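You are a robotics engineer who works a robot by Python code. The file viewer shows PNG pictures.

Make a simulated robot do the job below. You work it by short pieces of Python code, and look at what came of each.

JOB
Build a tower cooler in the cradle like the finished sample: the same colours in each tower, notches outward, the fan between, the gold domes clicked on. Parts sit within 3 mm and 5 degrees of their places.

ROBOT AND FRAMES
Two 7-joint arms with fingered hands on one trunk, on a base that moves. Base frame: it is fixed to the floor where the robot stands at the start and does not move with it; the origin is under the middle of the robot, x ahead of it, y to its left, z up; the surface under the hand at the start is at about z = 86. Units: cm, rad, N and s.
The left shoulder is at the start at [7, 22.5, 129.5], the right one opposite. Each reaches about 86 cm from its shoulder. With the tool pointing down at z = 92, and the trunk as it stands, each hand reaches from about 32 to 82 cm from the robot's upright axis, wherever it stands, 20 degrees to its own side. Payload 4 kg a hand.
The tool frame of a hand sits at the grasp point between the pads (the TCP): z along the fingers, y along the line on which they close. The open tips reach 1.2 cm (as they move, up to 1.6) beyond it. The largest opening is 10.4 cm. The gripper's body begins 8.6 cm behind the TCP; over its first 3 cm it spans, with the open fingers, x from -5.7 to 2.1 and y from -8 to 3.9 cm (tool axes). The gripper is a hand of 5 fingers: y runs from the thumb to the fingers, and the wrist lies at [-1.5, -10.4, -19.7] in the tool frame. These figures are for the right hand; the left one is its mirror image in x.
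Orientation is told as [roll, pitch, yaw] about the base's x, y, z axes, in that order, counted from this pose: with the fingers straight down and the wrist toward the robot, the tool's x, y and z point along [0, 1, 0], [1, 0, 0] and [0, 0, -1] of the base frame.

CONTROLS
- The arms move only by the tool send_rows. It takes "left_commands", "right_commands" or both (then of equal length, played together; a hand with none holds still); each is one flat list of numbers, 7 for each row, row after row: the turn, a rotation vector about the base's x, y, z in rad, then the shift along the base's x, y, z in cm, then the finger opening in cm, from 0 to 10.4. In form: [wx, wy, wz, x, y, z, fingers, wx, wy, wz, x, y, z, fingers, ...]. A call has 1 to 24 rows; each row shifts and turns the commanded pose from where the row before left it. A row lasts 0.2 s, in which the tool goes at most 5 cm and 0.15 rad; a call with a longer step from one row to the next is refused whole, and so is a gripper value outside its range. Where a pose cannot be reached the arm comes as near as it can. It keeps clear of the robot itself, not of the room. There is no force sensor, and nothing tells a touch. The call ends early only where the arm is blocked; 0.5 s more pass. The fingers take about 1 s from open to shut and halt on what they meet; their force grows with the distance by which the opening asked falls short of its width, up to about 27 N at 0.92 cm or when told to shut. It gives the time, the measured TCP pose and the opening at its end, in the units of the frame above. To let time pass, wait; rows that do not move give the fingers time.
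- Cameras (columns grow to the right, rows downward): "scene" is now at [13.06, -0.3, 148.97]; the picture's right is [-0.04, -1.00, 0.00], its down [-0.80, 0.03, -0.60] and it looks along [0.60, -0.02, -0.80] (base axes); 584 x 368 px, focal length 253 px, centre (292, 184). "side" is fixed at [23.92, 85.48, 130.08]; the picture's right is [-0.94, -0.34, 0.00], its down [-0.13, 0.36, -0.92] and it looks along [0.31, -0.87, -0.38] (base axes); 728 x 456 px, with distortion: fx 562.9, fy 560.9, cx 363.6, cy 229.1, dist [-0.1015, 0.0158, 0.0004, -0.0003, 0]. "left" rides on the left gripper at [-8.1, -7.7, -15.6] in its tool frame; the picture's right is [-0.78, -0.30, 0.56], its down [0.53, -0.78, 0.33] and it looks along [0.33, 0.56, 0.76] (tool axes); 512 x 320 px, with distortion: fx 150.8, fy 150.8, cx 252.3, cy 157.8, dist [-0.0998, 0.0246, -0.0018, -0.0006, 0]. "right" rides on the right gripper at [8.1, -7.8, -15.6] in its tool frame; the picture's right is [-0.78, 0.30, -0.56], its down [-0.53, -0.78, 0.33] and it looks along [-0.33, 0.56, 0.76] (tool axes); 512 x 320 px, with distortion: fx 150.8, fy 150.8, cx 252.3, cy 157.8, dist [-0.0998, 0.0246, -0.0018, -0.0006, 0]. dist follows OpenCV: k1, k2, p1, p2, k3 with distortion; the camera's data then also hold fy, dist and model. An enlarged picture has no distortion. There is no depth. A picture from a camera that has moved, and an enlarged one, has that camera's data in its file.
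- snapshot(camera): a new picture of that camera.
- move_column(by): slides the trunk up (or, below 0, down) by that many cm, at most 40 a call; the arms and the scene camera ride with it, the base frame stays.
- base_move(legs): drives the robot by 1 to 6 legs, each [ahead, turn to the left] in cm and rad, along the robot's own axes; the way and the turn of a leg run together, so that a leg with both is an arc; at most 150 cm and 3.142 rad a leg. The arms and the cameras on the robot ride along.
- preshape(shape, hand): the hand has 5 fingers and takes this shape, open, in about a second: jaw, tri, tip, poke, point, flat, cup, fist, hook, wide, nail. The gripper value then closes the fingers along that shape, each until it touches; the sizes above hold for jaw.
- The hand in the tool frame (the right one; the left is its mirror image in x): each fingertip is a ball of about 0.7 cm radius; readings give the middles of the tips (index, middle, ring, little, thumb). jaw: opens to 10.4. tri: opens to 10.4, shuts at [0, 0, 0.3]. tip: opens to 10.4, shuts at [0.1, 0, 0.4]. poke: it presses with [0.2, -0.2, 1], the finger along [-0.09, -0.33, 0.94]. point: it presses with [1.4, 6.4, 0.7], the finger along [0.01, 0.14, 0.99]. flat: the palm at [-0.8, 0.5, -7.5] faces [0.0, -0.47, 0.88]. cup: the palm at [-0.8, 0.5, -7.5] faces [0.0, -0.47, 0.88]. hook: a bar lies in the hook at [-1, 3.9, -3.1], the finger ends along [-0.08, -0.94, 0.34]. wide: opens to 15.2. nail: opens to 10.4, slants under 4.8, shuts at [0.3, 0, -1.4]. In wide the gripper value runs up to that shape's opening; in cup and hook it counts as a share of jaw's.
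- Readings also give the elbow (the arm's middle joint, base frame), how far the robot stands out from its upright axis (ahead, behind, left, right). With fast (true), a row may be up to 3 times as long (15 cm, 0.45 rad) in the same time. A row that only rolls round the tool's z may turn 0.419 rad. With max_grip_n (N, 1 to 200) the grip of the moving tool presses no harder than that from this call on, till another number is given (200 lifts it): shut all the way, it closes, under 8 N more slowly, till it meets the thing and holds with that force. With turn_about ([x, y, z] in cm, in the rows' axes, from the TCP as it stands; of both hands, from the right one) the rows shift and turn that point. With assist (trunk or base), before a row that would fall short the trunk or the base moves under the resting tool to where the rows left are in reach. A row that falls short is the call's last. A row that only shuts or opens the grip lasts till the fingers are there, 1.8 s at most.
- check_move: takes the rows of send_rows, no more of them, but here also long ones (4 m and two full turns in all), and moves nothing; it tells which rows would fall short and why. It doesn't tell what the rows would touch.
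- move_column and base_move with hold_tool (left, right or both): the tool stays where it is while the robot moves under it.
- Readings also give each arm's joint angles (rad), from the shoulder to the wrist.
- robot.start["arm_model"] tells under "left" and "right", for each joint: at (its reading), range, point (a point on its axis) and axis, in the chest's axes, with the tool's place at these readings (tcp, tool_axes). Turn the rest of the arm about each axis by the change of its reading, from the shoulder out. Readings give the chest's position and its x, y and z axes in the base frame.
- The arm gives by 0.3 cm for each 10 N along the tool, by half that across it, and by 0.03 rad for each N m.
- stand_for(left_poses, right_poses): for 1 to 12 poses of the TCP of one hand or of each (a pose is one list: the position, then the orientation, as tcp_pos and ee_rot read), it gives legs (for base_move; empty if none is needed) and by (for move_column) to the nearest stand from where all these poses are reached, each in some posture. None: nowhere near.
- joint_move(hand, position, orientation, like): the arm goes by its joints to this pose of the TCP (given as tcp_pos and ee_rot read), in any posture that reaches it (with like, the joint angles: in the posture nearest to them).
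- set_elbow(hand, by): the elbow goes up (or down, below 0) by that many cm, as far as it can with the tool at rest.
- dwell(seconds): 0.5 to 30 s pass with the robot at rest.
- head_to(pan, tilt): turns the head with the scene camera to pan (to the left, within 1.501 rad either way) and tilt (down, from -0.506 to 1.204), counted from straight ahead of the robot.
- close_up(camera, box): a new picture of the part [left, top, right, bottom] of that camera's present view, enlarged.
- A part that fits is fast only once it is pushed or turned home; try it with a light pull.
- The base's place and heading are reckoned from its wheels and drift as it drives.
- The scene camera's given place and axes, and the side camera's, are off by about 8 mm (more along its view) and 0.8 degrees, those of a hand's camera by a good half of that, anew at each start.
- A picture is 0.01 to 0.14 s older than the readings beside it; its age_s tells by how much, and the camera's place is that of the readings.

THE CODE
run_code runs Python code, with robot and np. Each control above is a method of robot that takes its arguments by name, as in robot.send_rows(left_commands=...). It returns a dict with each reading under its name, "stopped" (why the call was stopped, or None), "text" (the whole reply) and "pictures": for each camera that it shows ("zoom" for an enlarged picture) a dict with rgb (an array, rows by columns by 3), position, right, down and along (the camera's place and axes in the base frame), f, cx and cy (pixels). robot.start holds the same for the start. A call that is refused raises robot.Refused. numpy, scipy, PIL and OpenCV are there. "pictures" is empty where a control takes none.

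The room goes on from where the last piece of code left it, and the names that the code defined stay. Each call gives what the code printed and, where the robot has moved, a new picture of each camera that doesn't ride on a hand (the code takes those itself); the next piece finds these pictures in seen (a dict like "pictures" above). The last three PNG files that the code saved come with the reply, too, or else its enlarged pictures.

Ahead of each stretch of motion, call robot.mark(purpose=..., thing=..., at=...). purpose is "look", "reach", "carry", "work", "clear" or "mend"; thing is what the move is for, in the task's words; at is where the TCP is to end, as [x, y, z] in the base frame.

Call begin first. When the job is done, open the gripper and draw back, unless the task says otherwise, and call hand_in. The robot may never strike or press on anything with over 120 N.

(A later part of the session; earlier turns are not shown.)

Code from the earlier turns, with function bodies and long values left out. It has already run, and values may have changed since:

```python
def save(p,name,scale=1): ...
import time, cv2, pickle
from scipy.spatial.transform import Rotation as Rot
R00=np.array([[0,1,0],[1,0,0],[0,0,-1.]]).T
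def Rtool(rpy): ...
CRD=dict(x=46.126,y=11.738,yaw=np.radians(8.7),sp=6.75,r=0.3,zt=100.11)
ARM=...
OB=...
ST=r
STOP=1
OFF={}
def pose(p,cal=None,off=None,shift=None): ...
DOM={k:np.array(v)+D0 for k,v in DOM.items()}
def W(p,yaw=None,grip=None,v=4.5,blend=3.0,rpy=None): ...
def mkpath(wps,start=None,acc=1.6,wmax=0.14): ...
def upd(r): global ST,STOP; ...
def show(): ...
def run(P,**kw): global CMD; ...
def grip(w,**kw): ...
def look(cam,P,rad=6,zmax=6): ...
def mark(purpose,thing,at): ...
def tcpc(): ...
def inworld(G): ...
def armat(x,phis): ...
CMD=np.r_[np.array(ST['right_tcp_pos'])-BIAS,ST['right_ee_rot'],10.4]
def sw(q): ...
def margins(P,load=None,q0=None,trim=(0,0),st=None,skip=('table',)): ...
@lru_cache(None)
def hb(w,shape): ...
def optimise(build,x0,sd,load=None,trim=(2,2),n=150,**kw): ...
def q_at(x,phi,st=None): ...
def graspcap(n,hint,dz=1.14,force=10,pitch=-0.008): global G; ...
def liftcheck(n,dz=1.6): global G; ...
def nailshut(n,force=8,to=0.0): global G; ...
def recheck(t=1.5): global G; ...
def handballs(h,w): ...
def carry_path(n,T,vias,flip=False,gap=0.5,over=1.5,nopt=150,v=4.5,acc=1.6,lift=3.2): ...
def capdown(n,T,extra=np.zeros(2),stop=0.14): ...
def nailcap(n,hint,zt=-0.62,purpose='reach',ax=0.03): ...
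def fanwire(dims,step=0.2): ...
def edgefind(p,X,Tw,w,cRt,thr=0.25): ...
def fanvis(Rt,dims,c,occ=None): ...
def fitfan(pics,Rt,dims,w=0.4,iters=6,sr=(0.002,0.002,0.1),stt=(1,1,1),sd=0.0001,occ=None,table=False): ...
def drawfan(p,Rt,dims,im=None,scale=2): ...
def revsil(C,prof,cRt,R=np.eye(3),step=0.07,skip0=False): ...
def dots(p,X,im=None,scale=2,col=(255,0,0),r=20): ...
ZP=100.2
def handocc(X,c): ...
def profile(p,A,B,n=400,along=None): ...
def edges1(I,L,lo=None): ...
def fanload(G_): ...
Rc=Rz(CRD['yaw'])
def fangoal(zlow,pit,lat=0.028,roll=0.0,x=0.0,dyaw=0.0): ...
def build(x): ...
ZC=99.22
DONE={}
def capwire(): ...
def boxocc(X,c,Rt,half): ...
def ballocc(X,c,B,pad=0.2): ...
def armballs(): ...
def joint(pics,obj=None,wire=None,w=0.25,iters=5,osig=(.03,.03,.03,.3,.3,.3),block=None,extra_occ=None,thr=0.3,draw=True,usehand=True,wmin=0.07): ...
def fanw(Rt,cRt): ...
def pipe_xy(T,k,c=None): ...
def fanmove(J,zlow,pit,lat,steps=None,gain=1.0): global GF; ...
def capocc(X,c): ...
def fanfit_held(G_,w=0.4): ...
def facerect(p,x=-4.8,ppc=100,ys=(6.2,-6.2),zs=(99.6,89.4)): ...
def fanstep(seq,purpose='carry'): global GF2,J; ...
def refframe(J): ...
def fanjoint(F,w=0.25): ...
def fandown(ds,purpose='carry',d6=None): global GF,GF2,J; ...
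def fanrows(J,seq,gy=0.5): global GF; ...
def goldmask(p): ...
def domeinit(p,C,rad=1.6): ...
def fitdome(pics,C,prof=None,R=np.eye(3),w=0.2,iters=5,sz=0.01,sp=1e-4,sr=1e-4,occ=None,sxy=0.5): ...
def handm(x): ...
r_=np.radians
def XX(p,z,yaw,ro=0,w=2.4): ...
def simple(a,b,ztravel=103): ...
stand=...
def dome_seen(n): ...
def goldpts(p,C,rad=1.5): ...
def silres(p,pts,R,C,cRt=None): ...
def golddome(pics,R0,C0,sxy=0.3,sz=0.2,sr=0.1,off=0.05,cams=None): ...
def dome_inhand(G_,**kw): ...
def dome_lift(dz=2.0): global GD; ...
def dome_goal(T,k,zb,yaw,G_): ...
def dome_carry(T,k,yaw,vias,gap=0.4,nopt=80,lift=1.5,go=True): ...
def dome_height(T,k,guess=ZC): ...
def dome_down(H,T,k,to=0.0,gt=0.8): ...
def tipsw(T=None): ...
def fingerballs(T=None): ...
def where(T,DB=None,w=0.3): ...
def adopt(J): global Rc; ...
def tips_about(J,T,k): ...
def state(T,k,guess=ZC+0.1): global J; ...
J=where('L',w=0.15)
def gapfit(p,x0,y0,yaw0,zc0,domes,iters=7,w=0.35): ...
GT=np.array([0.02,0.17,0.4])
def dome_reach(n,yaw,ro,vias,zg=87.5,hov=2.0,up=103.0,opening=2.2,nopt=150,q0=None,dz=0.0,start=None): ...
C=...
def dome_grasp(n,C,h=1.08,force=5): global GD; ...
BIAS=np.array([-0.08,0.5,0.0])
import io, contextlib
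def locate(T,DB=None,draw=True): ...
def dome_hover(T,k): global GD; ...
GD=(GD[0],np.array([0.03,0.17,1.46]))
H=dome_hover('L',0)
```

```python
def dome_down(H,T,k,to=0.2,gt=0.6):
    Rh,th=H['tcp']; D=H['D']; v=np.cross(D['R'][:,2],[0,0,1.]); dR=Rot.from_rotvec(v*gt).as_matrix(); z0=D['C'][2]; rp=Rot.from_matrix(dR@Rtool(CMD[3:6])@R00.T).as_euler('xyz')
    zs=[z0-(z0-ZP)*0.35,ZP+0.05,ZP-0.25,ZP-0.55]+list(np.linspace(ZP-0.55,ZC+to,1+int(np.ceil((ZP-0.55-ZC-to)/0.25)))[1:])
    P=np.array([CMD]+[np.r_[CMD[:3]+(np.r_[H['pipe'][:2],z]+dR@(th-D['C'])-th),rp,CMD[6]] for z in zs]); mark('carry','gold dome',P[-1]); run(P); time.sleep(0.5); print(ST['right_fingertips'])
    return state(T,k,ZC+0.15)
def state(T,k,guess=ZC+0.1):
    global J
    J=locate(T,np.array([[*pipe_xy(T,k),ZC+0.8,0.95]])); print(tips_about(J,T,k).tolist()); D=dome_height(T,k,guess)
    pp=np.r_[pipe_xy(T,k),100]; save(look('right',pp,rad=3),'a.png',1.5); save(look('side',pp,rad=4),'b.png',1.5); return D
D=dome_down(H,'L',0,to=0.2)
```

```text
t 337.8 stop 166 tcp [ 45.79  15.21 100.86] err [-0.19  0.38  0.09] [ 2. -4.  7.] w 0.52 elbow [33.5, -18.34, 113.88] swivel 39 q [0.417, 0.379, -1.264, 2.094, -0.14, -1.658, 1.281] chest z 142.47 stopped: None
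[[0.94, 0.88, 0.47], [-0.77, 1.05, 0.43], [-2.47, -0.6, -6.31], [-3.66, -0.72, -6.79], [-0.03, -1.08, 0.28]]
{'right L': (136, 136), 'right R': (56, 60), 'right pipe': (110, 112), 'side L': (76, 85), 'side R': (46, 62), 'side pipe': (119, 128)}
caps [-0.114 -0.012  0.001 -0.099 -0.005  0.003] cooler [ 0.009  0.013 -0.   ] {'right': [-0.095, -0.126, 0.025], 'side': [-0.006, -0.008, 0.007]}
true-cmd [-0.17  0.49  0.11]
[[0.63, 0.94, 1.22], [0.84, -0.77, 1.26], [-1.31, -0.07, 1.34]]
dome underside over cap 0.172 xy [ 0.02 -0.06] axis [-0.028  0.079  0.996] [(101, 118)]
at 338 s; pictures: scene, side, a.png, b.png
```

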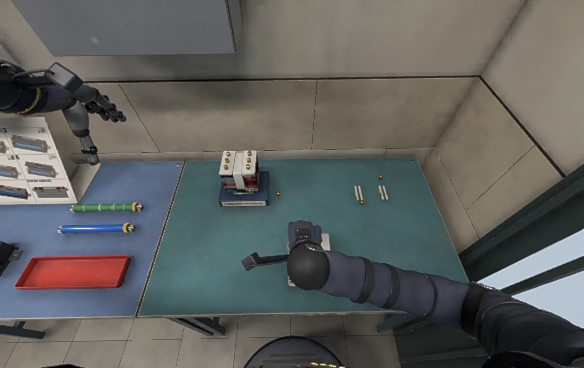

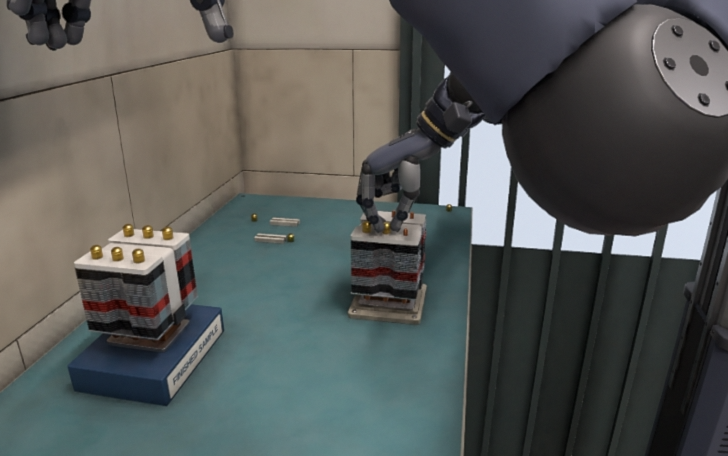

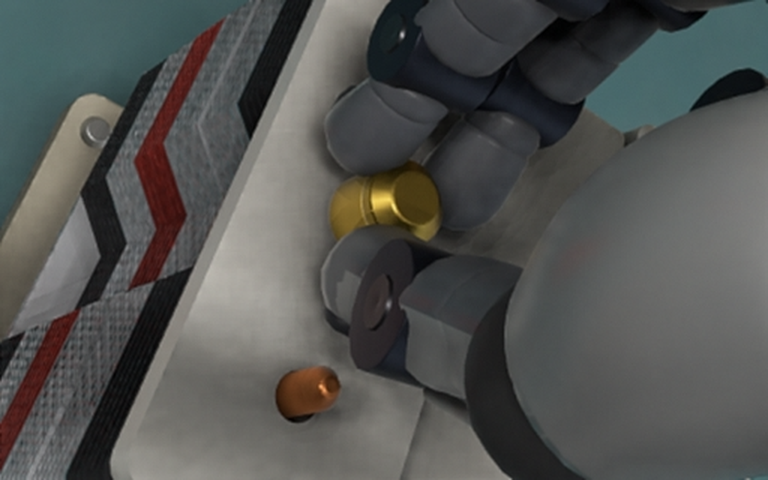

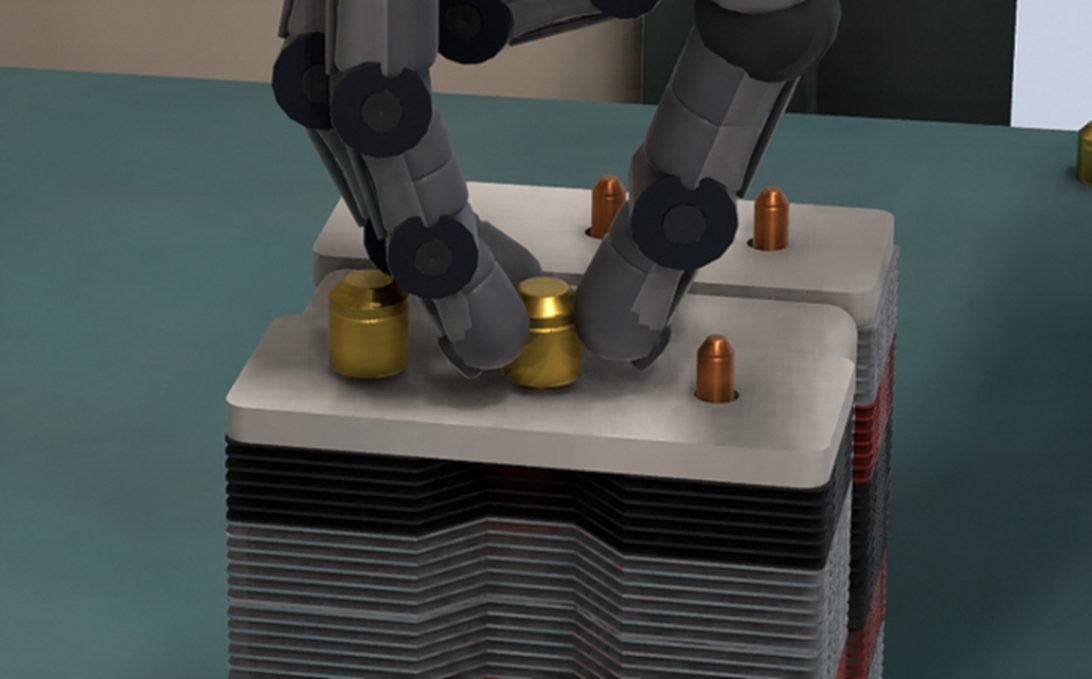

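```python
def dome_z(T,k,guess=0.12):
    C0=np.r_[pipe_xy(T,k),ZC+guess]; ps=look('side',C0+[0,0,.7],rad=2); D=golddome([ps],np.eye(3),C0,sxy=0.004,sz=0.6,sr=0.002)
    return None if D is None else (round(float(D['C'][2]-ZC),3),D['n'][0])
print(dome_z('L',1),dome_z('L',0))
P=mkpath([W(CMD[:3]+Rc@[0.03,0,0]+[0,0,-0.35],v=0.2)]); mark('work','gold dome',P[-1]); run(P); time.sleep(0.5); print(ST['right_fingertips']); D=state('L',0); print(dome_z('L',1),dome_z('L',0))
```

```text
(0.088, (76, 94)) (0.163, (93, 124))
t 338.4 stop 167 tcp [ 45.89  15.28 100.67] err [-0.12  0.45  0.25] [ 3. -5.  8.] w 0.56 elbow [33.27, -18.38, 114.01] swivel 39 q [0.415, 0.379, -1.264, 2.089, -0.141, -1.653, 1.281] chest z 142.37 stopped: None
[[0.94, 0.88, 0.47], [-0.77, 1.05, 0.43], [-2.47, -0.6, -6.31], [-3.66, -0.72, -6.79], [-0.03, -1.08, 0.28]]
{'right L': (134, 136), 'right R': (62, 66), 'right pipe': (108, 112), 'side L': (79, 87), 'side R': (42, 57), 'side pipe': (121, 126)}
caps [-0.115 -0.009  0.002 -0.099 -0.014  0.001] cooler [ 0.009  0.01  -0.   ] {'right': [-0.079, -0.019, 0.314], 'side': [-0.006, -0.009, 0.009]}
true-cmd [-0.16  0.48  0.31]
[[0.68, 0.93, 1.08], [0.88, -0.78, 1.12], [-1.27, -0.09, 1.2]]
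dome underside over cap 0.134 xy [ 0.04 -0.04] axis [-0.038  0.056  0.998] [(107, 115)]
(0.084, (72, 87)) (0.122, (96, 120))
at 338 s; pictures: scene, side, a.png, b.png
```

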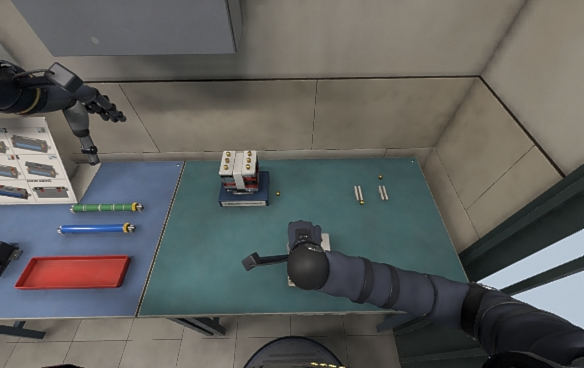

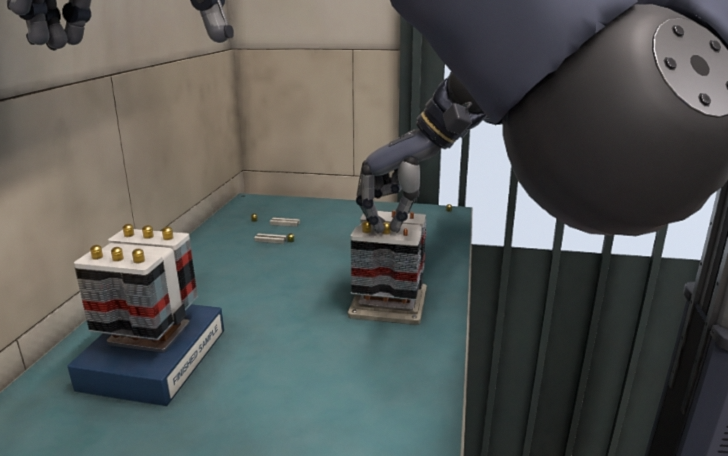

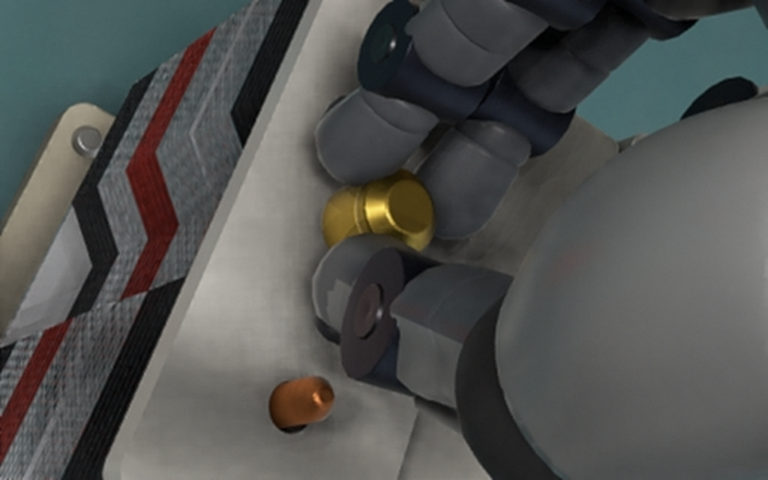

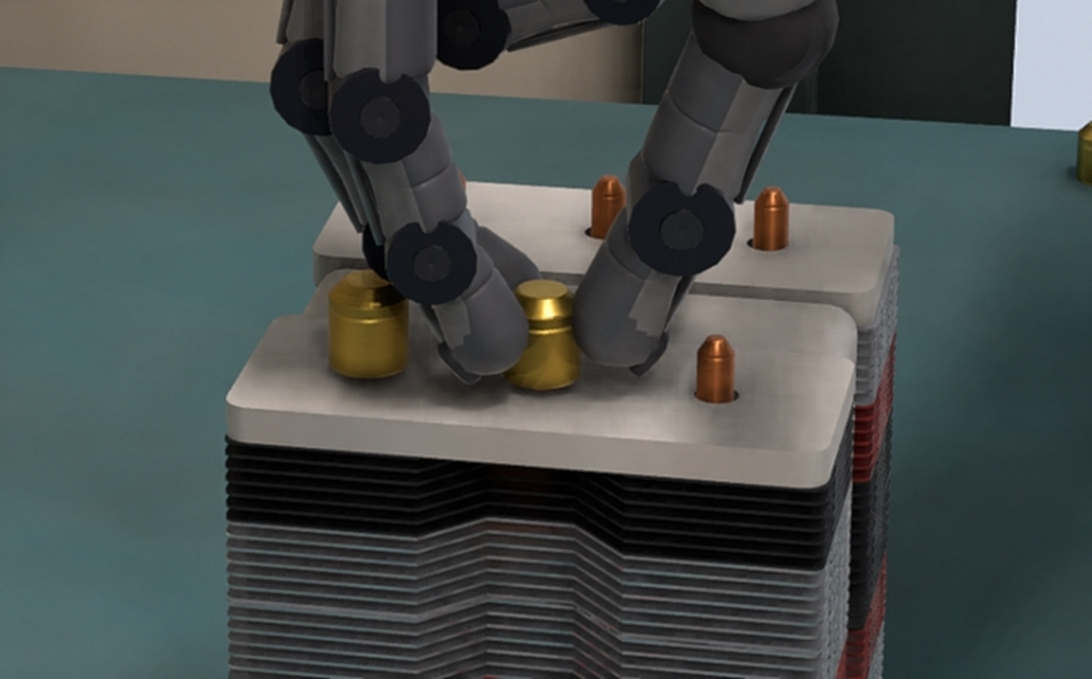

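```python
P=mkpath([W(CMD[:3]+Rc@[0.04,0,0]+[0,0,-0.25],v=0.2)]); mark('work','gold dome',P[-1]); run(P); time.sleep(0.5); print(ST['right_fingertips']); D=state('L',0); print(dome_z('L',1),dome_z('L',0))
```

```text
t 339.0 stop 168 tcp [ 45.95  15.37 100.63] err [-0.1   0.53  0.46] [ 4. -8.  6.] w 0.56 elbow [33.35, -18.27, 113.94] swivel 39 q [0.414, 0.38, -1.265, 2.087, -0.147, -1.648, 1.285] chest z 142.42 stopped: None
[[0.94, 0.88, 0.47], [-0.84, 0.95, 0.27], [-2.47, -0.6, -6.31], [-3.66, -0.72, -6.79], [-0.03, -1.08, 0.28]]
{'right L': (138, 139), 'right R': (60, 66), 'right pipe': (109, 114), 'side L': (74, 86), 'side R': (45, 52), 'side pipe': (125, 129)}
caps [-0.115 -0.006  0.002 -0.104 -0.003  0.004] cooler [ 0.008  0.01  -0.001] {'right': [-0.065, -0.087, 0.016], 'side': [-0.006, -0.007, 0.009]}
true-cmd [-0.17  0.44  0.48]
[[0.71, 0.89, 1.0], [0.8, -0.89, 1.19], [-1.24, -0.12, 1.11]]
dome underside over cap 0.091 xy [ 0.04 -0.02] axis [-0.028  0.027  0.999] [(110, 115)]
(0.081, (66, 88)) (0.085, (104, 115))
at 339 s; pictures: scene, side, a.png, b.png
```

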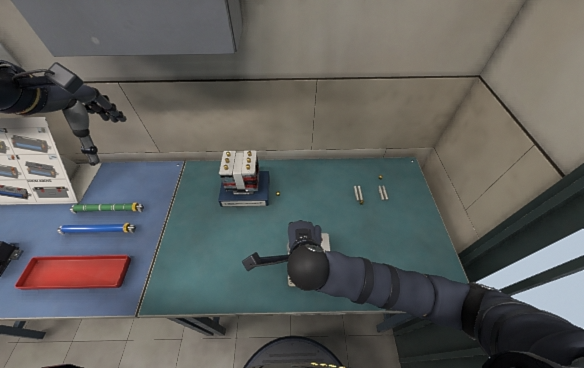

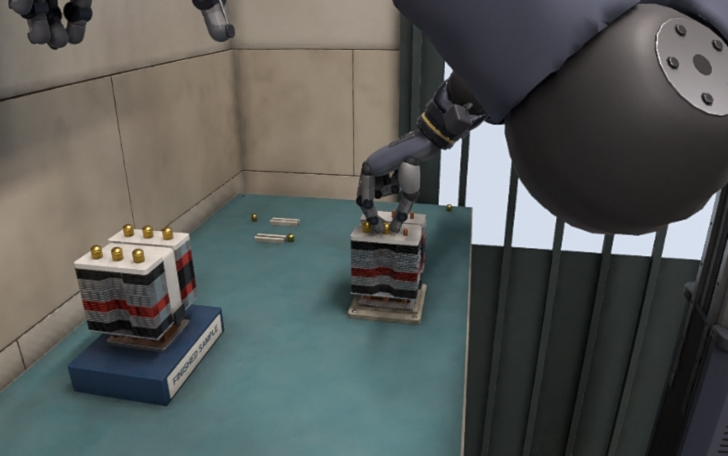

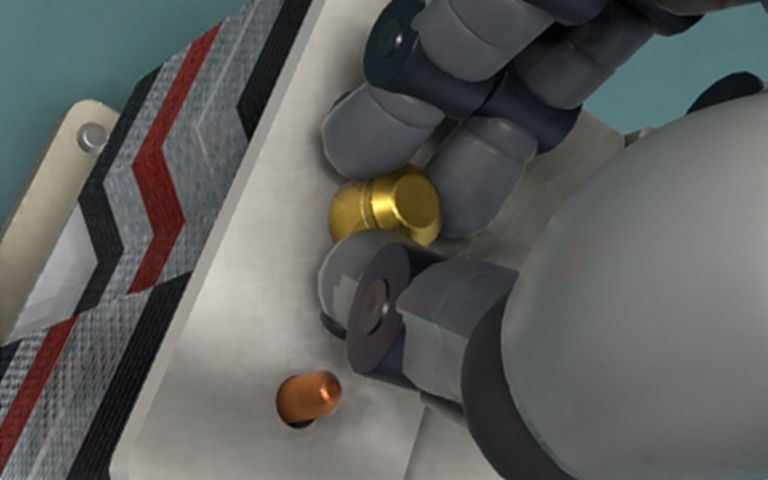

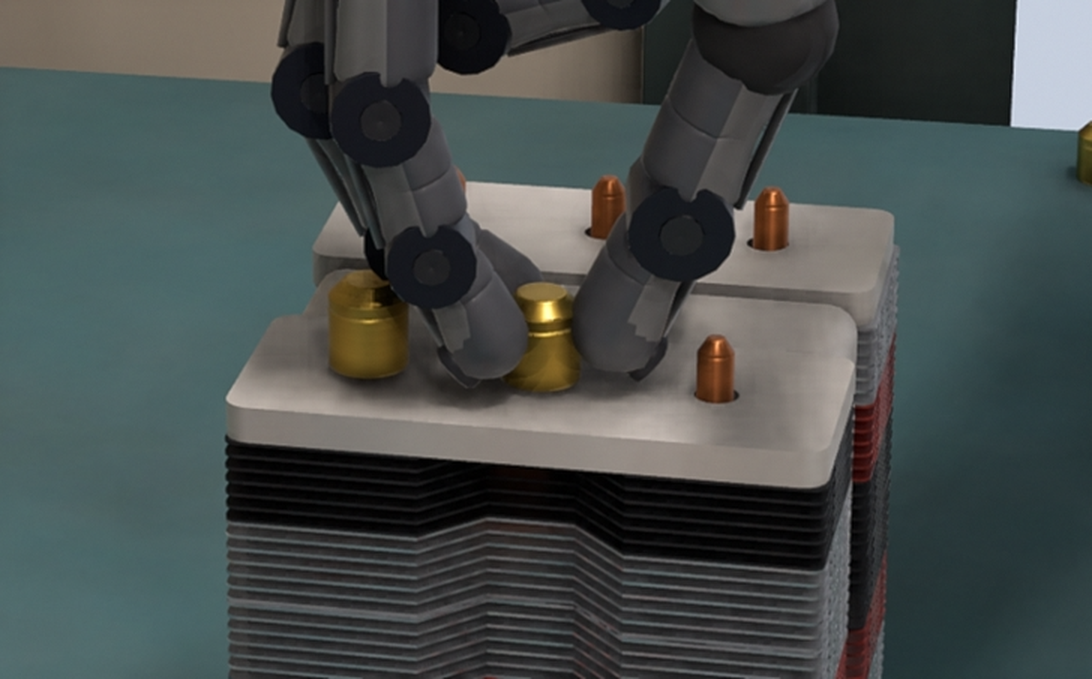

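```python
P=np.array([CMD,CMD+[0,0,-0.15,0,0,0,0]]); mark('work','gold dome',P[-1]); run(P); time.sleep(0.5); print(ST['right_fingertips']); D=state('L',0); print(dome_z('L',1),dome_z('L',0))
```

```text
t 339.3 stop 169 tcp [ 45.97  15.38 100.61] err [-0.08  0.54  0.59] [  4. -10.   6.] w 0.56 elbow [33.35, -18.27, 113.94] swivel 39 q [0.414, 0.38, -1.265, 2.086, -0.148, -1.646, 1.285] chest z 142.42 stopped: None
[[0.94, 0.88, 0.47], [-0.84, 0.95, 0.27], [-2.47, -0.6, -6.31], [-3.66, -0.72, -6.79], [-0.03, -1.08, 0.28]]
{'right L': (137, 137), 'right R': (61, 66), 'right pipe': (113, 116), 'side L': (75, 86), 'side R': (43, 54), 'side pipe': (125, 128)}
caps [-0.118 -0.005  0.002 -0.102 -0.007  0.002] cooler [ 0.008  0.011 -0.001] {'right': [-0.066, -0.099, -0.012], 'side': [-0.005, -0.007, 0.008]}
true-cmd [-0.15  0.44  0.58]
[[0.73, 0.88, 0.95], [0.82, -0.9, 1.14], [-1.22, -0.12, 1.06]]
dome underside over cap 0.089 xy [ 0.04 -0.01] axis [-0.032  0.021  0.999] [(109, 112)]
(0.081, (63, 86)) (0.086, (101, 111))
at 340 s; pictures: scene, side, a.png, b.png
```

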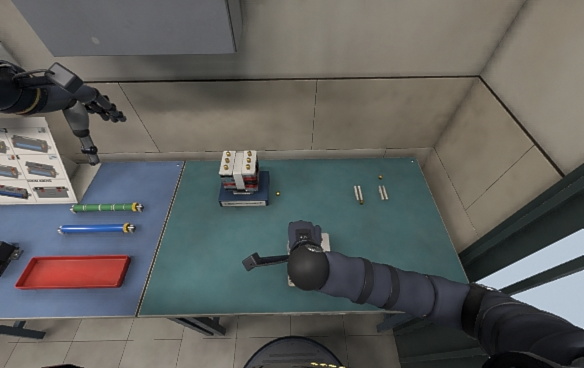

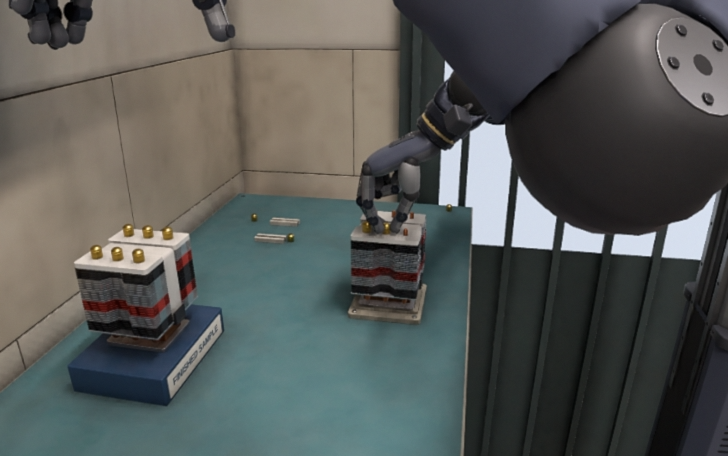

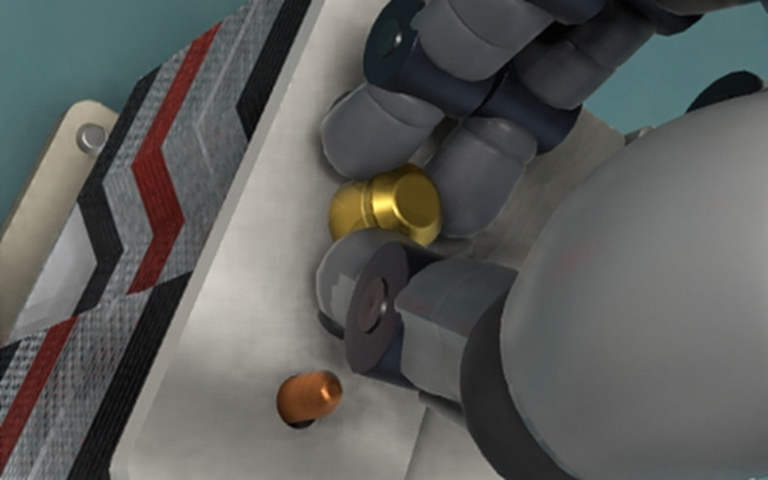

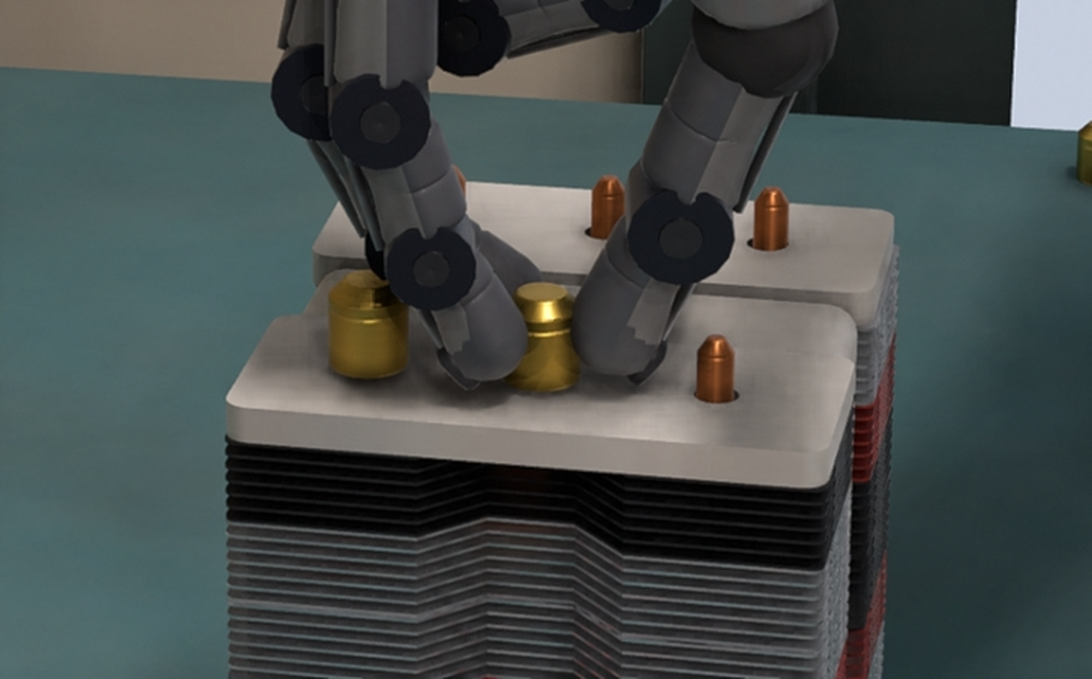

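```python
P=mkpath([W(CMD[:3]+[0,0,0.66],v=0.3)]); mark('work','gold dome',P[-1]); run(P); time.sleep(0.5); print(ST['right_fingertips']); D=state('L',0); print(dome_z('L',1),dome_z('L',0))
```

```text
t 340.5 stop 170 tcp [ 45.82  15.27 100.74] err [-0.23  0.43  0.06] [-1. -1.  6.] w 0.5 elbow [33.35, -18.27, 113.94] swivel 39 q [0.414, 0.379, -1.26, 2.093, -0.14, -1.655, 1.278] chest z 142.44 stopped: None
[[0.94, 0.88, 0.47], [-0.77, 0.86, 0.41], [-2.47, -0.6, -6.31], [-3.66, -0.72, -6.79], [-0.03, -1.08, 0.28]]
{'right L': (135, 136), 'right R': (55, 60), 'right pipe': (107, 112), 'side L': (73, 87), 'side R': (43, 56), 'side pipe': (117, 125)}
caps [-0.108 -0.009  0.001 -0.101 -0.007  0.004] cooler [ 0.006  0.009 -0.   ] {'right': [0.076, -0.008, -0.049], 'side': [-0.009, -0.009, 0.009]}
true-cmd [-0.16  0.42  0.01]
[[0.71, 0.87, 1.03], [0.72, -0.84, 1.09], [-1.23, -0.14, 1.16]]
dome underside over cap 0.092 xy [ 0.04 -0.02] axis [-0.029  0.025  0.999] [(113, 123)]
(0.082, (69, 91)) (0.087, (106, 122))
at 340 s; pictures: scene, side, a.png, b.png
```

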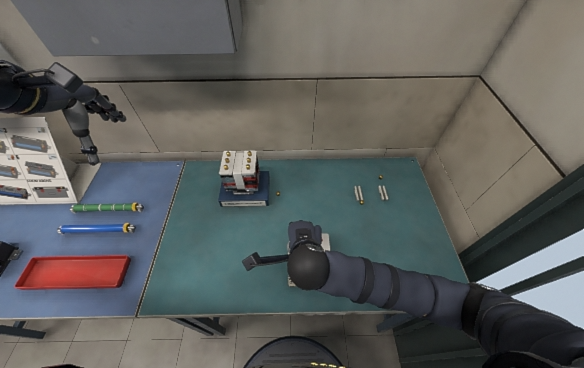

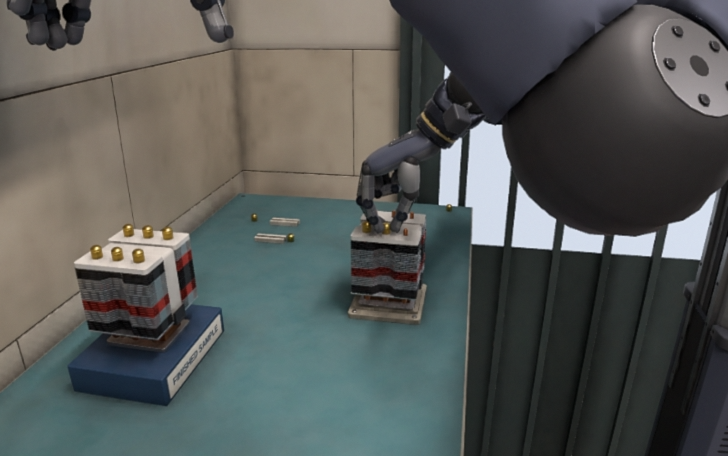

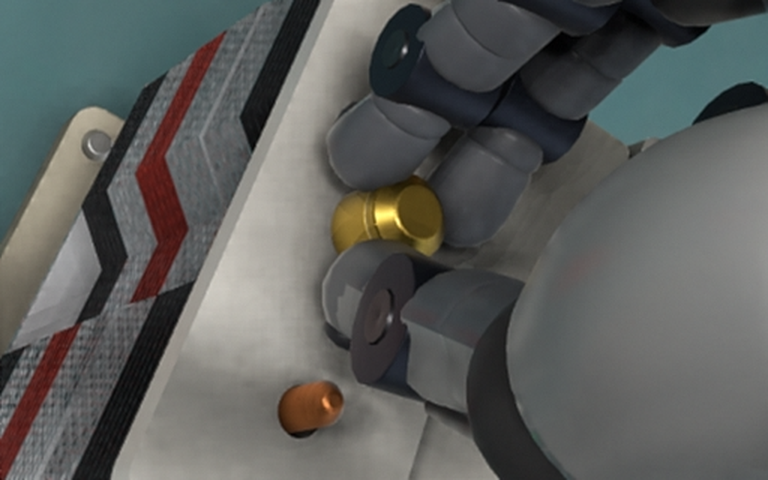

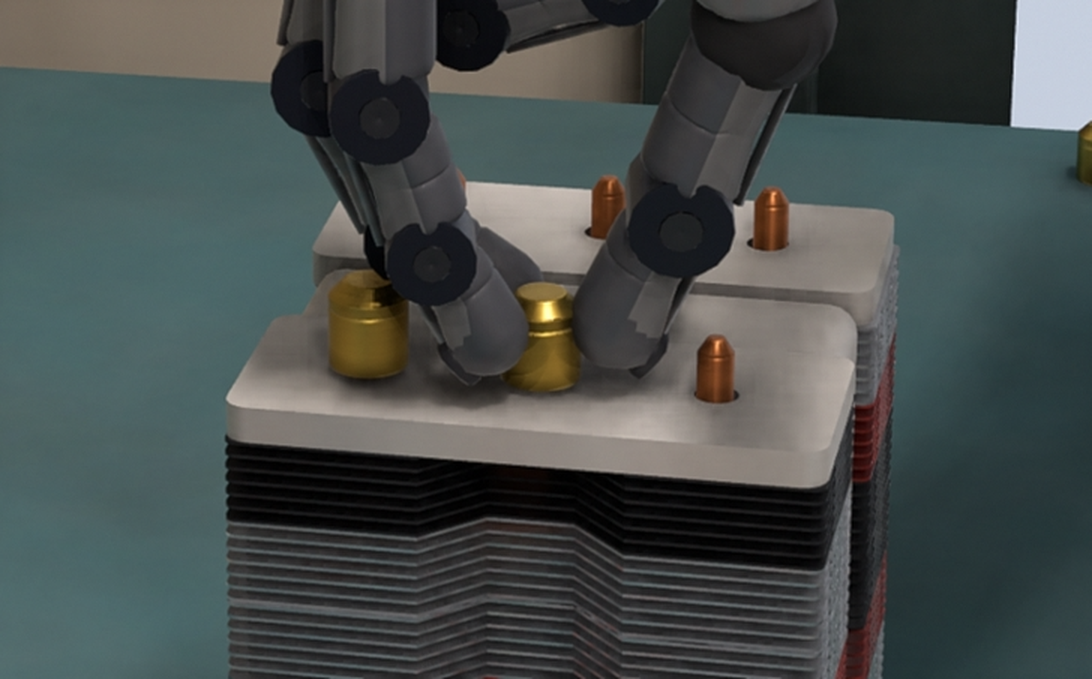

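```python
DONE[('L',0)]=ZC+0.085; DONE[('L',1)]=ZC+0.085; DOM.pop('d2',None)
print(list(OB.keys())); print(ARM['right']['rng'])
```

```text
['sample', 'plinth', 'cooler', 'rwall', 'fwall', 'table', 'pipes']
[[-1.152  2.967]
 [-0.401  2.566]
 [-2.566  2.566]
 [ 0.035  2.513]
 [-2.862  2.862]
 [-2.007  2.007]
 [-3.002  3.002]]
at 340 s; pictures: none, as the robot has not moved
```

```python
print([ (p,round(float(OB['rwall'](np.array(p,float))),1)) for p in [(45.85,-31.81,87),(45.85,-31.81,100),(30,-31.81,110),(20,-31.81,110),(60,-31.81,90)]])
st=stand()
for yaw in (15,0,-15,-30,-45,-60,-90):
    for ro in (0,-6,-12):
        x=XX(DOM['d5'],87.5,yaw,ro,1.8); R=Rtool(x[3:6]); B=hb(1.8,'tri'); hw=float((OB['rwall'](x[:3]+BIAS+B[:,:3]@R.T)-B[:,3]).min()); out=[]
        for ph in (0,10,20,30):
            try: q=q_at(x,ph); mm=margins(np.array([x,x]),q0=q); out.append('%d: w%.1f t%.1f c%.1f j%d %.2f'%(ph,mm['arm']['rwall'],mm['arm']['torso'],mm['arm']['cooler'],mm['j'],mm['jm']))
            except Exception as e: out.append('-')
        print(yaw,ro,'hand %.1f'%hw,' | '.join(out))
```

```text
@lru_cache(None)
[((45.85, -31.81, 87), 6.9), ((45.85, -31.81, 100), 6.9), ((30, -31.81, 110), 9.3), ((20, -31.81, 110), 10.8), ((60, -31.81, 90), 4.8)]
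15 0 hand 0.1 0: w-0.2 t7.8 c23.0 j2 0.37 | 10: w-0.2 t8.8 c26.6 j2 0.42 | 20: w-0.2 t10.6 c30.3 j2 0.49 | 30: w-0.2 t12.9 c33.9 j2 0.57
15 -6 hand 2.1 0: w1.9 t5.8 c23.0 j2 0.31 | 10: w1.9 t7.0 c26.7 j2 0.37 | 20: w1.9 t9.1 c30.5 j2 0.45 | 30: w1.9 t11.9 c33.9 j2 0.54
15 -12 hand 3.1 0: w3.9 t4.0 c23.4 j2 0.26 | 10: w3.9 t5.4 c27.0 j2 0.33 | 20: w3.9 t7.8 c30.8 j2 0.41 | 30: w3.9 t10.8 c33.1 j2 0.50
0 0 hand 1.2 0: w2.5 t5.2 c23.1 j2 0.30 | 10: w2.5 t6.4 c26.8 j2 0.36 | 20: w2.5 t8.7 c30.5 j2 0.44 | 30: w2.5 t11.5 c33.6 j2 0.52
0 -6 hand 2.0 0: w4.6 t3.6 c23.6 j2 0.26 | 10: w4.6 t5.1 c27.2 j2 0.32 | 20: w4.6 t7.7 c30.7 j2 0.41 | 30: w4.6 t10.8 c32.7 j2 0.50
0 -12 hand 2.6 0: w6.6 t2.3 c24.3 j2 0.22 | 10: w6.6 t4.1 c27.8 j2 0.29 | 20: w6.6 t6.9 c30.0 j2 0.38 | 30: w6.6 t10.3 c31.6 j2 0.48
-15 0 hand 0.9 0: w5.3 t3.1 c23.8 j2 0.24 | 10: w5.3 t4.7 c27.4 j2 0.31 | 20: w5.3 t7.4 c30.5 j2 0.40 | 30: w5.3 t10.6 c32.4 j2 0.49
-15 -6 hand 1.6 0: w7.2 t2.2 c24.5 j2 0.22 | 10: w7.2 t4.1 c27.6 j2 0.30 | 20: w7.2 t7.1 c29.7 j2 0.39 | 30: w7.2 t10.5 c31.2 j2 0.49
-15 -12 hand 2.3 0: w9.0 t1.5 c25.0 j2 0.21 | 10: w9.0 t3.8 c27.0 j2 0.29 | 20: w9.0 t7.0 c28.6 j2 0.39 | 30: w9.0 t10.5 c29.8 j2 0.50
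-30 0 hand 0.8 0: w7.8 t1.9 c24.8 j2 0.22 | 10: w7.8 t4.0 c27.4 j2 0.29 | 20: w7.8 t7.0 c29.4 j2 0.39 | 30: w7.8 t10.5 c30.8 j2 0.49
-30 -6 hand 1.5 0: w9.4 t1.7 c24.7 j2 0.22 | 10: w9.4 t4.1 c26.7 j2 0.30 | 20: w9.4 t7.4 c28.3 j2 0.40 | 30: w9.4 t10.8 c29.4 j2 0.52
-30 -12 hand 2.1 0: w11.0 t1.8 c24.1 j2 0.23 | 10: w11.0 t4.4 c25.7 j2 0.32 | 20: w11.0 t8.0 c27.0 j2 0.43 | 30: w11.0 t11.3 c27.8 j2 0.54
-45 0 hand 1.1 0: w10.0 t1.7 c24.6 j2 0.22 | 10: w10.0 t4.2 c26.4 j2 0.31 | 20: w10.0 t7.6 c27.9 j2 0.41 | 30: w10.0 t11.0 c28.9 j2 0.52
-45 -6 hand 1.6 0: w11.2 t2.2 c23.9 j2 0.24 | 10: w11.2 t4.9 c25.5 j2 0.33 | 20: w11.2 t8.5 c26.7 j2 0.44 | 30: w11.2 t11.8 c27.5 j2 0.56
-45 -12 hand 2.1 0: w12.4 t2.8 c22.9 j2 0.26 | 10: w12.4 t5.7 c24.4 j2 0.36 | 20: w12.4 t9.4 c25.4 j2 0.48 | 30: w12.4 t12.6 c26.0 j2 0.60
-60 0 hand 1.7 0: w11.6 t2.3 c23.6 j2 0.25 | 10: w11.6 t5.2 c25.1 j2 0.34 | 20: w11.6 t8.8 c26.3 j2 0.45 | 30: w11.6 t12.0 c27.0 j2 0.57
-60 -6 hand 2.0 0: w12.4 t3.2 c22.7 j2 0.27 | 10: w12.4 t6.2 c24.2 j2 0.38 | 20: w12.4 t9.9 c25.3 j2 0.49 | 30: w12.4 t13.1 c25.9 j2 0.61
-60 -12 hand 2.3 0: w13.1 t4.1 c21.8 j2 0.30 | 10: w13.1 t7.3 c23.2 j2 0.41 | 20: w13.1 t10.9 c24.3 j2 0.53 | 30: w13.1 t14.0 c24.8 j2 0.65
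-90 0 hand 2.1 0: w13.0 t5.1 c21.4 j2 0.32 | 10: w13.0 t8.1 c22.9 j2 0.43 | 20: w13.0 t11.6 c24.1 j2 0.55 | 30: w13.0 t14.6 c24.8 j6 0.51
-90 -6 hand 2.0 0: w12.7 t6.5 c21.0 j2 0.36 | 10: w12.7 t9.4 c22.6 j2 0.47 | 20: w12.7 t12.7 c23.9 j6 0.46 | 30: w12.7 t15.3 c24.8 j6 0.42
-90 -12 hand 2.0 0: w12.4 t8.0 c20.5 j2 0.39 | 10: w12.4 t10.7 c22.2 j6 0.44 | 20: w12.4 t13.8 c23.7 j6 0.38 | 30: w12.4 t15.9 c24.7 j6 0.33
at 340 s; pictures: none, as the robot has not moved
```

```python
S=CMD.copy(); S[6]=1.4; S[2]=103
def backpath(e,T,k,yaw,vias,q0,nopt=60,st=None):
    h=np.r_[pipe_xy(T,k),ZP+0.4+1.46]-BIAS; rp=np.array([0,0,r_(yaw)]); a=e[3:6]; over=1.7; e=e.copy(); e[6]=0.6
    def build(x):
        x=x.reshape(-1,4); f=np.maximum.accumulate(np.clip(x[:,3],0,1))
        return mkpath([W(e[:3]+[0,0,1.5],v=2.5,blend=1.5)]+[W([p[0],p[1],np.clip(p[2],e[2]+3,h[2]+over+1)],rpy=a+(rp-a)*ff,blend=6,v=4) for p,ff in zip(x,f)]+[W(h+[0,0,over],rpy=rp,blend=1.0,v=4),W(h,v=0.8)],acc=1.1,start=e)
    return optimise(build,np.ravel([[*p,f] for p,f in vias]),[1.5,2,1.5,.08]*len(vias),np.array([[0,0,1.46]]),n=nopt,trim=(1,3),q0=q0,st=st)
for ph in (39,20):
    for yaw,ro in ((-25,-6),(-60,-3)):
        print('swivel',ph,'yaw',yaw,ro); P,m,e=dome_reach('d5',yaw,ro,[((50,-3,104),0.6),((48,-22,99),1.0)],start=S,q0=q_at(S,ph),nopt=70)
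        Pb,mb=backpath(e,'R',1,8.2,[((47,-24,96),0.05),((50,-3,104),0.4)],m['q'],nopt=50)
```

```text
swivel 39 yaw -25 -6
NOT OK rows 16 hand {'cooler': 2.3, 'rwall': 1.1, 'pipes': 1.7} arm {'rwall': -7.5} joint 6 0.12 swivel end 124
vias [48.7, -1.44, 102.37, 0.9, 50.15, -11.01, 99.74, 0.96]
NOT OK rows 17 hand {'rwall': 1.1, 'pipes': 3.0} arm {'rwall': -6.4} joint 6 0.2 swivel end 46
vias [49.53, -18.57, 92.72, 0.03, 49.11, 2.42, 105.32, 0.45]
swivel 39 yaw -60 -3
NOT OK rows 18 hand {'cooler': 2.2, 'rwall': 1.5, 'pipes': 1.6} arm {'rwall': -3.4} joint 6 0.05 swivel end 88
vias [53.16, 1.86, 102.26, 0.6, 52.38, -20.08, 100.92, 1.04]
NOT OK rows 17 hand {'cooler': 2.7, 'rwall': 1.5, 'pipes': 2.6} arm {'rwall': -1.7} joint 4 0.25 swivel end 40
vias [50.4, -24.39, 92.26, -0.08, 49.12, -2.73, 101.47, 0.65]
swivel 20 yaw -25 -6
OK rows 18 hand {'cooler': 2.7, 'rwall': 1.1, 'pipes': 2.1} arm {'rwall': 2.7} joint 6 0.09 swivel end 75
vias [52.86, 4.3, 104.22, 1.15, 49.63, -19.76, 104.75, 1.06]
OK rows 16 hand {'cooler': 2.2, 'rwall': 1.1, 'pipes': 2.2} arm {'rwall': 4.2} joint 4 0.29 swivel end 12
vias [46.74, -23.2, 91.08, -0.46, 49.26, 0.26, 100.21, 0.47]
swivel 20 yaw -60 -3
OK rows 16 hand {'cooler': 2.6, 'rwall': 1.5, 'pipes': 1.8} arm {'rwall': 5.4} joint 6 0.16 swivel end 60
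vias [46.62, 0.28, 102.8, 0.49, 46.53, -20.13, 96.57, 1.0]
OK rows 16 hand {'cooler': 2.2, 'rwall': 1.5, 'pipes': 2.3} arm {} joint 4 0.28 swivel end 24
vias [46.61, -23.97, 88.73, -0.48, 48.6, -5.67, 97.68, 0.6]
at 340 s; pictures: none, as the robot has not moved
```

```python
armat(S,[5,10,15,20,39])
for ph in (12,):
    for yaw,ro in ((-60,-4),(-72,-3)):
        print('swivel',ph,'yaw',yaw,ro); P,m,e=dome_reach('d5',yaw,ro,[((47,0,103),0.5),((46.5,-20,97),1.0)],start=S,q0=q_at(S,ph),nopt=90); print(m['arm'])
        Pb,mb=backpath(e,'R',1,8.2,[((46.6,-24,92),0.0),((48.6,-5,101),0.6)],m['q'],nopt=60); print(mb['arm'])
```

```text
5 [-0.01  0.11 -0.81  2.15 -0.41 -1.58  0.74] [ 20.1 -12.1 109.5] wall 30.3
10 [ 0.05  0.16 -0.86  2.15 -0.37 -1.61  0.81] [ 22.1 -13.3 109.7] wall 28.8
15 [ 0.11  0.21 -0.92  2.15 -0.33 -1.64  0.88] [ 24.1 -14.5 110.1] wall 27.3
20 [ 0.17  0.25 -0.98  2.15 -0.29 -1.66  0.96] [ 26.1 -15.6 110.7] wall 26.0
39 [ 0.43  0.38 -1.23  2.15 -0.11 -1.72  1.25] [ 33.9 -18.2 114.3] wall 22.2
swivel 12 yaw -60 -4
OK rows 15 hand {'cooler': 2.4, 'rwall': 1.5, 'pipes': 1.8} arm {} joint 4 0.23 swivel end 58
vias [47.72, 0.85, 102.57, 0.38, 46.89, -24.94, 93.81, 0.84]
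{'sample': 37.91730882803352, 'plinth': 43.88982273039586, 'cooler': 17.9091914815855, 'rwall': 6.1450965781444395, 'fwall': 51.080863085085156, 'table': 17.281209389404665, 'pipes': 18.478566561501072, 'torso': 6.4710196954652055}
OK rows 16 hand {'cooler': 2.5, 'rwall': 1.6, 'pipes': 2.5} arm {} joint 4 0.25 swivel end 22
vias [46.47, -24.32, 90.96, -0.06, 48.02, -5.81, 98.79, 0.65]
{'sample': 37.55300698940929, 'plinth': 43.13696369360345, 'cooler': 17.614716077993087, 'rwall': 7.233153034464957, 'fwall': 47.94541600491313, 'table': 18.321229625162545, 'pipes': 17.90288434427769, 'torso': 9.287444462433717}
swivel 12 yaw -72 -3
OK rows 17 hand {'cooler': 2.6, 'rwall': 1.7, 'pipes': 1.8} arm {'torso': 5.8} joint 6 0.16 swivel end 40
vias [46.61, 2.16, 102.87, 0.52, 46.5, -20.0, 95.98, 0.78]
{'sample': 37.77884324851792, 'plinth': 43.80658461311867, 'cooler': 17.87170917394396, 'rwall': 12.066026806963492, 'fwall': 49.589472242162365, 'table': 17.276031088787732, 'pipes': 18.20899385409281, 'torso': 5.846060975955737}
OK rows 16 hand {'cooler': 2.3, 'rwall': 2.1, 'pipes': 2.4} arm {} joint 4 0.27 swivel end 16
vias [46.69, -24.25, 90.42, 0.15, 48.02, -5.18, 98.21, 0.67]
{'sample': 37.55279161836883, 'plinth': 43.13678019585438, 'cooler': 17.030332777289455, 'rwall': 12.780668590894933, 'fwall': 47.94550847586828, 'table': 18.288993150886938, 'pipes': 17.83921903133063, 'torso': 8.322891950623037}
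at 340 s; pictures: none, as the robot has not moved
```

```python
g=np.r_[CMD[:2],103.0]; mark('clear','gold dome',g); grip(1.35); run(mkpath([W(g,v=1.5)]))
mark('reach','gold dome',np.r_[DOM['d5'],87.5]); r=robot.set_elbow(hand='right',by=-4.0); upd(r); show()
P,m,e=dome_reach('d5',-72,-3,[((46.6,2.2,102.9),0.52),((46.5,-20,96),0.78)],nopt=120); print(m['arm']); print(P.round(2)); print(dome_z('L',1),dome_z('L',0))
```

```text
t 341.4 stop 171 tcp [ 45.81  15.26 100.78] err [-0.24  0.42  0.1 ] [ 1. -3.  6.] w 1.08 elbow [33.35, -18.27, 113.94] swivel 39 q [0.415, 0.379, -1.26, 2.093, -0.14, -1.656, 1.278] chest z 142.45 stopped: None
tips [[0.9, 1.29, 0.4], [-0.9, 1.32, 0.29], [-2.47, -0.6, -6.31], [-3.66, -0.72, -6.79], [0.01, -1.39, 0.28]]
t 342.5 stop 172 tcp [ 45.89  15.36 103.09] err [-0.16  0.52  0.09] [ 1. -1.  6.] w 1.13 elbow [34.42, -17.84, 114.39] swivel 39 q [0.445, 0.37, -1.246, 2.142, -0.108, -1.721, 1.26] chest z 142.44 stopped: None
t 343.5 stop 173 tcp [ 45.85  15.38 103.12] err [-0.2   0.54  0.12] [3. 2. 8.] w 1.13 elbow [26.39, -14.97, 110.7] swivel 20 q [0.175, 0.243, -0.984, 2.142, -0.29, -1.66, 0.958] chest z 142.48 stopped: None
OK rows 15 hand {'cooler': 2.6, 'rwall': 1.7, 'pipes': 1.8} arm {'rwall': 5.1} joint 4 0.19 swivel end 58
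vias [44.93, 2.15, 103.03, 0.28, 48.89, -21.44, 95.46, 0.84]
{'sample': 38.17081672169639, 'plinth': 44.11335654506914, 'cooler': 17.878356342903647, 'rwall': 5.0717965557466105, 'fwall': 48.200415525097426, 'table': 17.276720649452415, 'pipes': 18.446983387462492, 'torso': 6.474324025653047}
[[ 46.05  14.84 103.     0.    -0.03   0.14   1.35]
 [ 45.94  13.55 103.     0.    -0.03   0.1    1.44]
 [ 45.68  10.66 103.01  -0.    -0.03   0.01   1.63]
 [ 45.34   6.39 102.98  -0.01  -0.02  -0.12   1.91]
 [ 45.31   1.98 102.53  -0.01  -0.02  -0.26   2.11]
 [ 45.7   -2.34 101.57  -0.02  -0.02  -0.4    2.2 ]
 [ 46.4   -6.58 100.23  -0.02  -0.02  -0.54   2.2 ]
 [ 47.1  -10.81  98.87  -0.03  -0.01  -0.68   2.2 ]
 [ 47.81 -15.03  97.52  -0.03  -0.01  -0.82   2.2 ]
 [ 48.31 -19.3   96.19  -0.04  -0.01  -0.95   2.2 ]
 [ 48.06 -23.62  95.    -0.04  -0.    -1.07   2.2 ]
 [ 47.08 -27.88  93.98  -0.05  -0.    -1.17   2.2 ]
 [ 46.06 -31.49  92.91  -0.05  -0.    -1.24   2.2 ]
 [ 45.88 -32.14  90.7   -0.05   0.    -1.26   2.2 ]
 [ 45.88 -32.14  89.5   -0.05   0.    -1.26   2.2 ]]
(0.091, (87, 99)) (0.09, (82, 89))
at 343 s; pictures: scene, side, 1509_zoom.png, 1510_zoom.png
```

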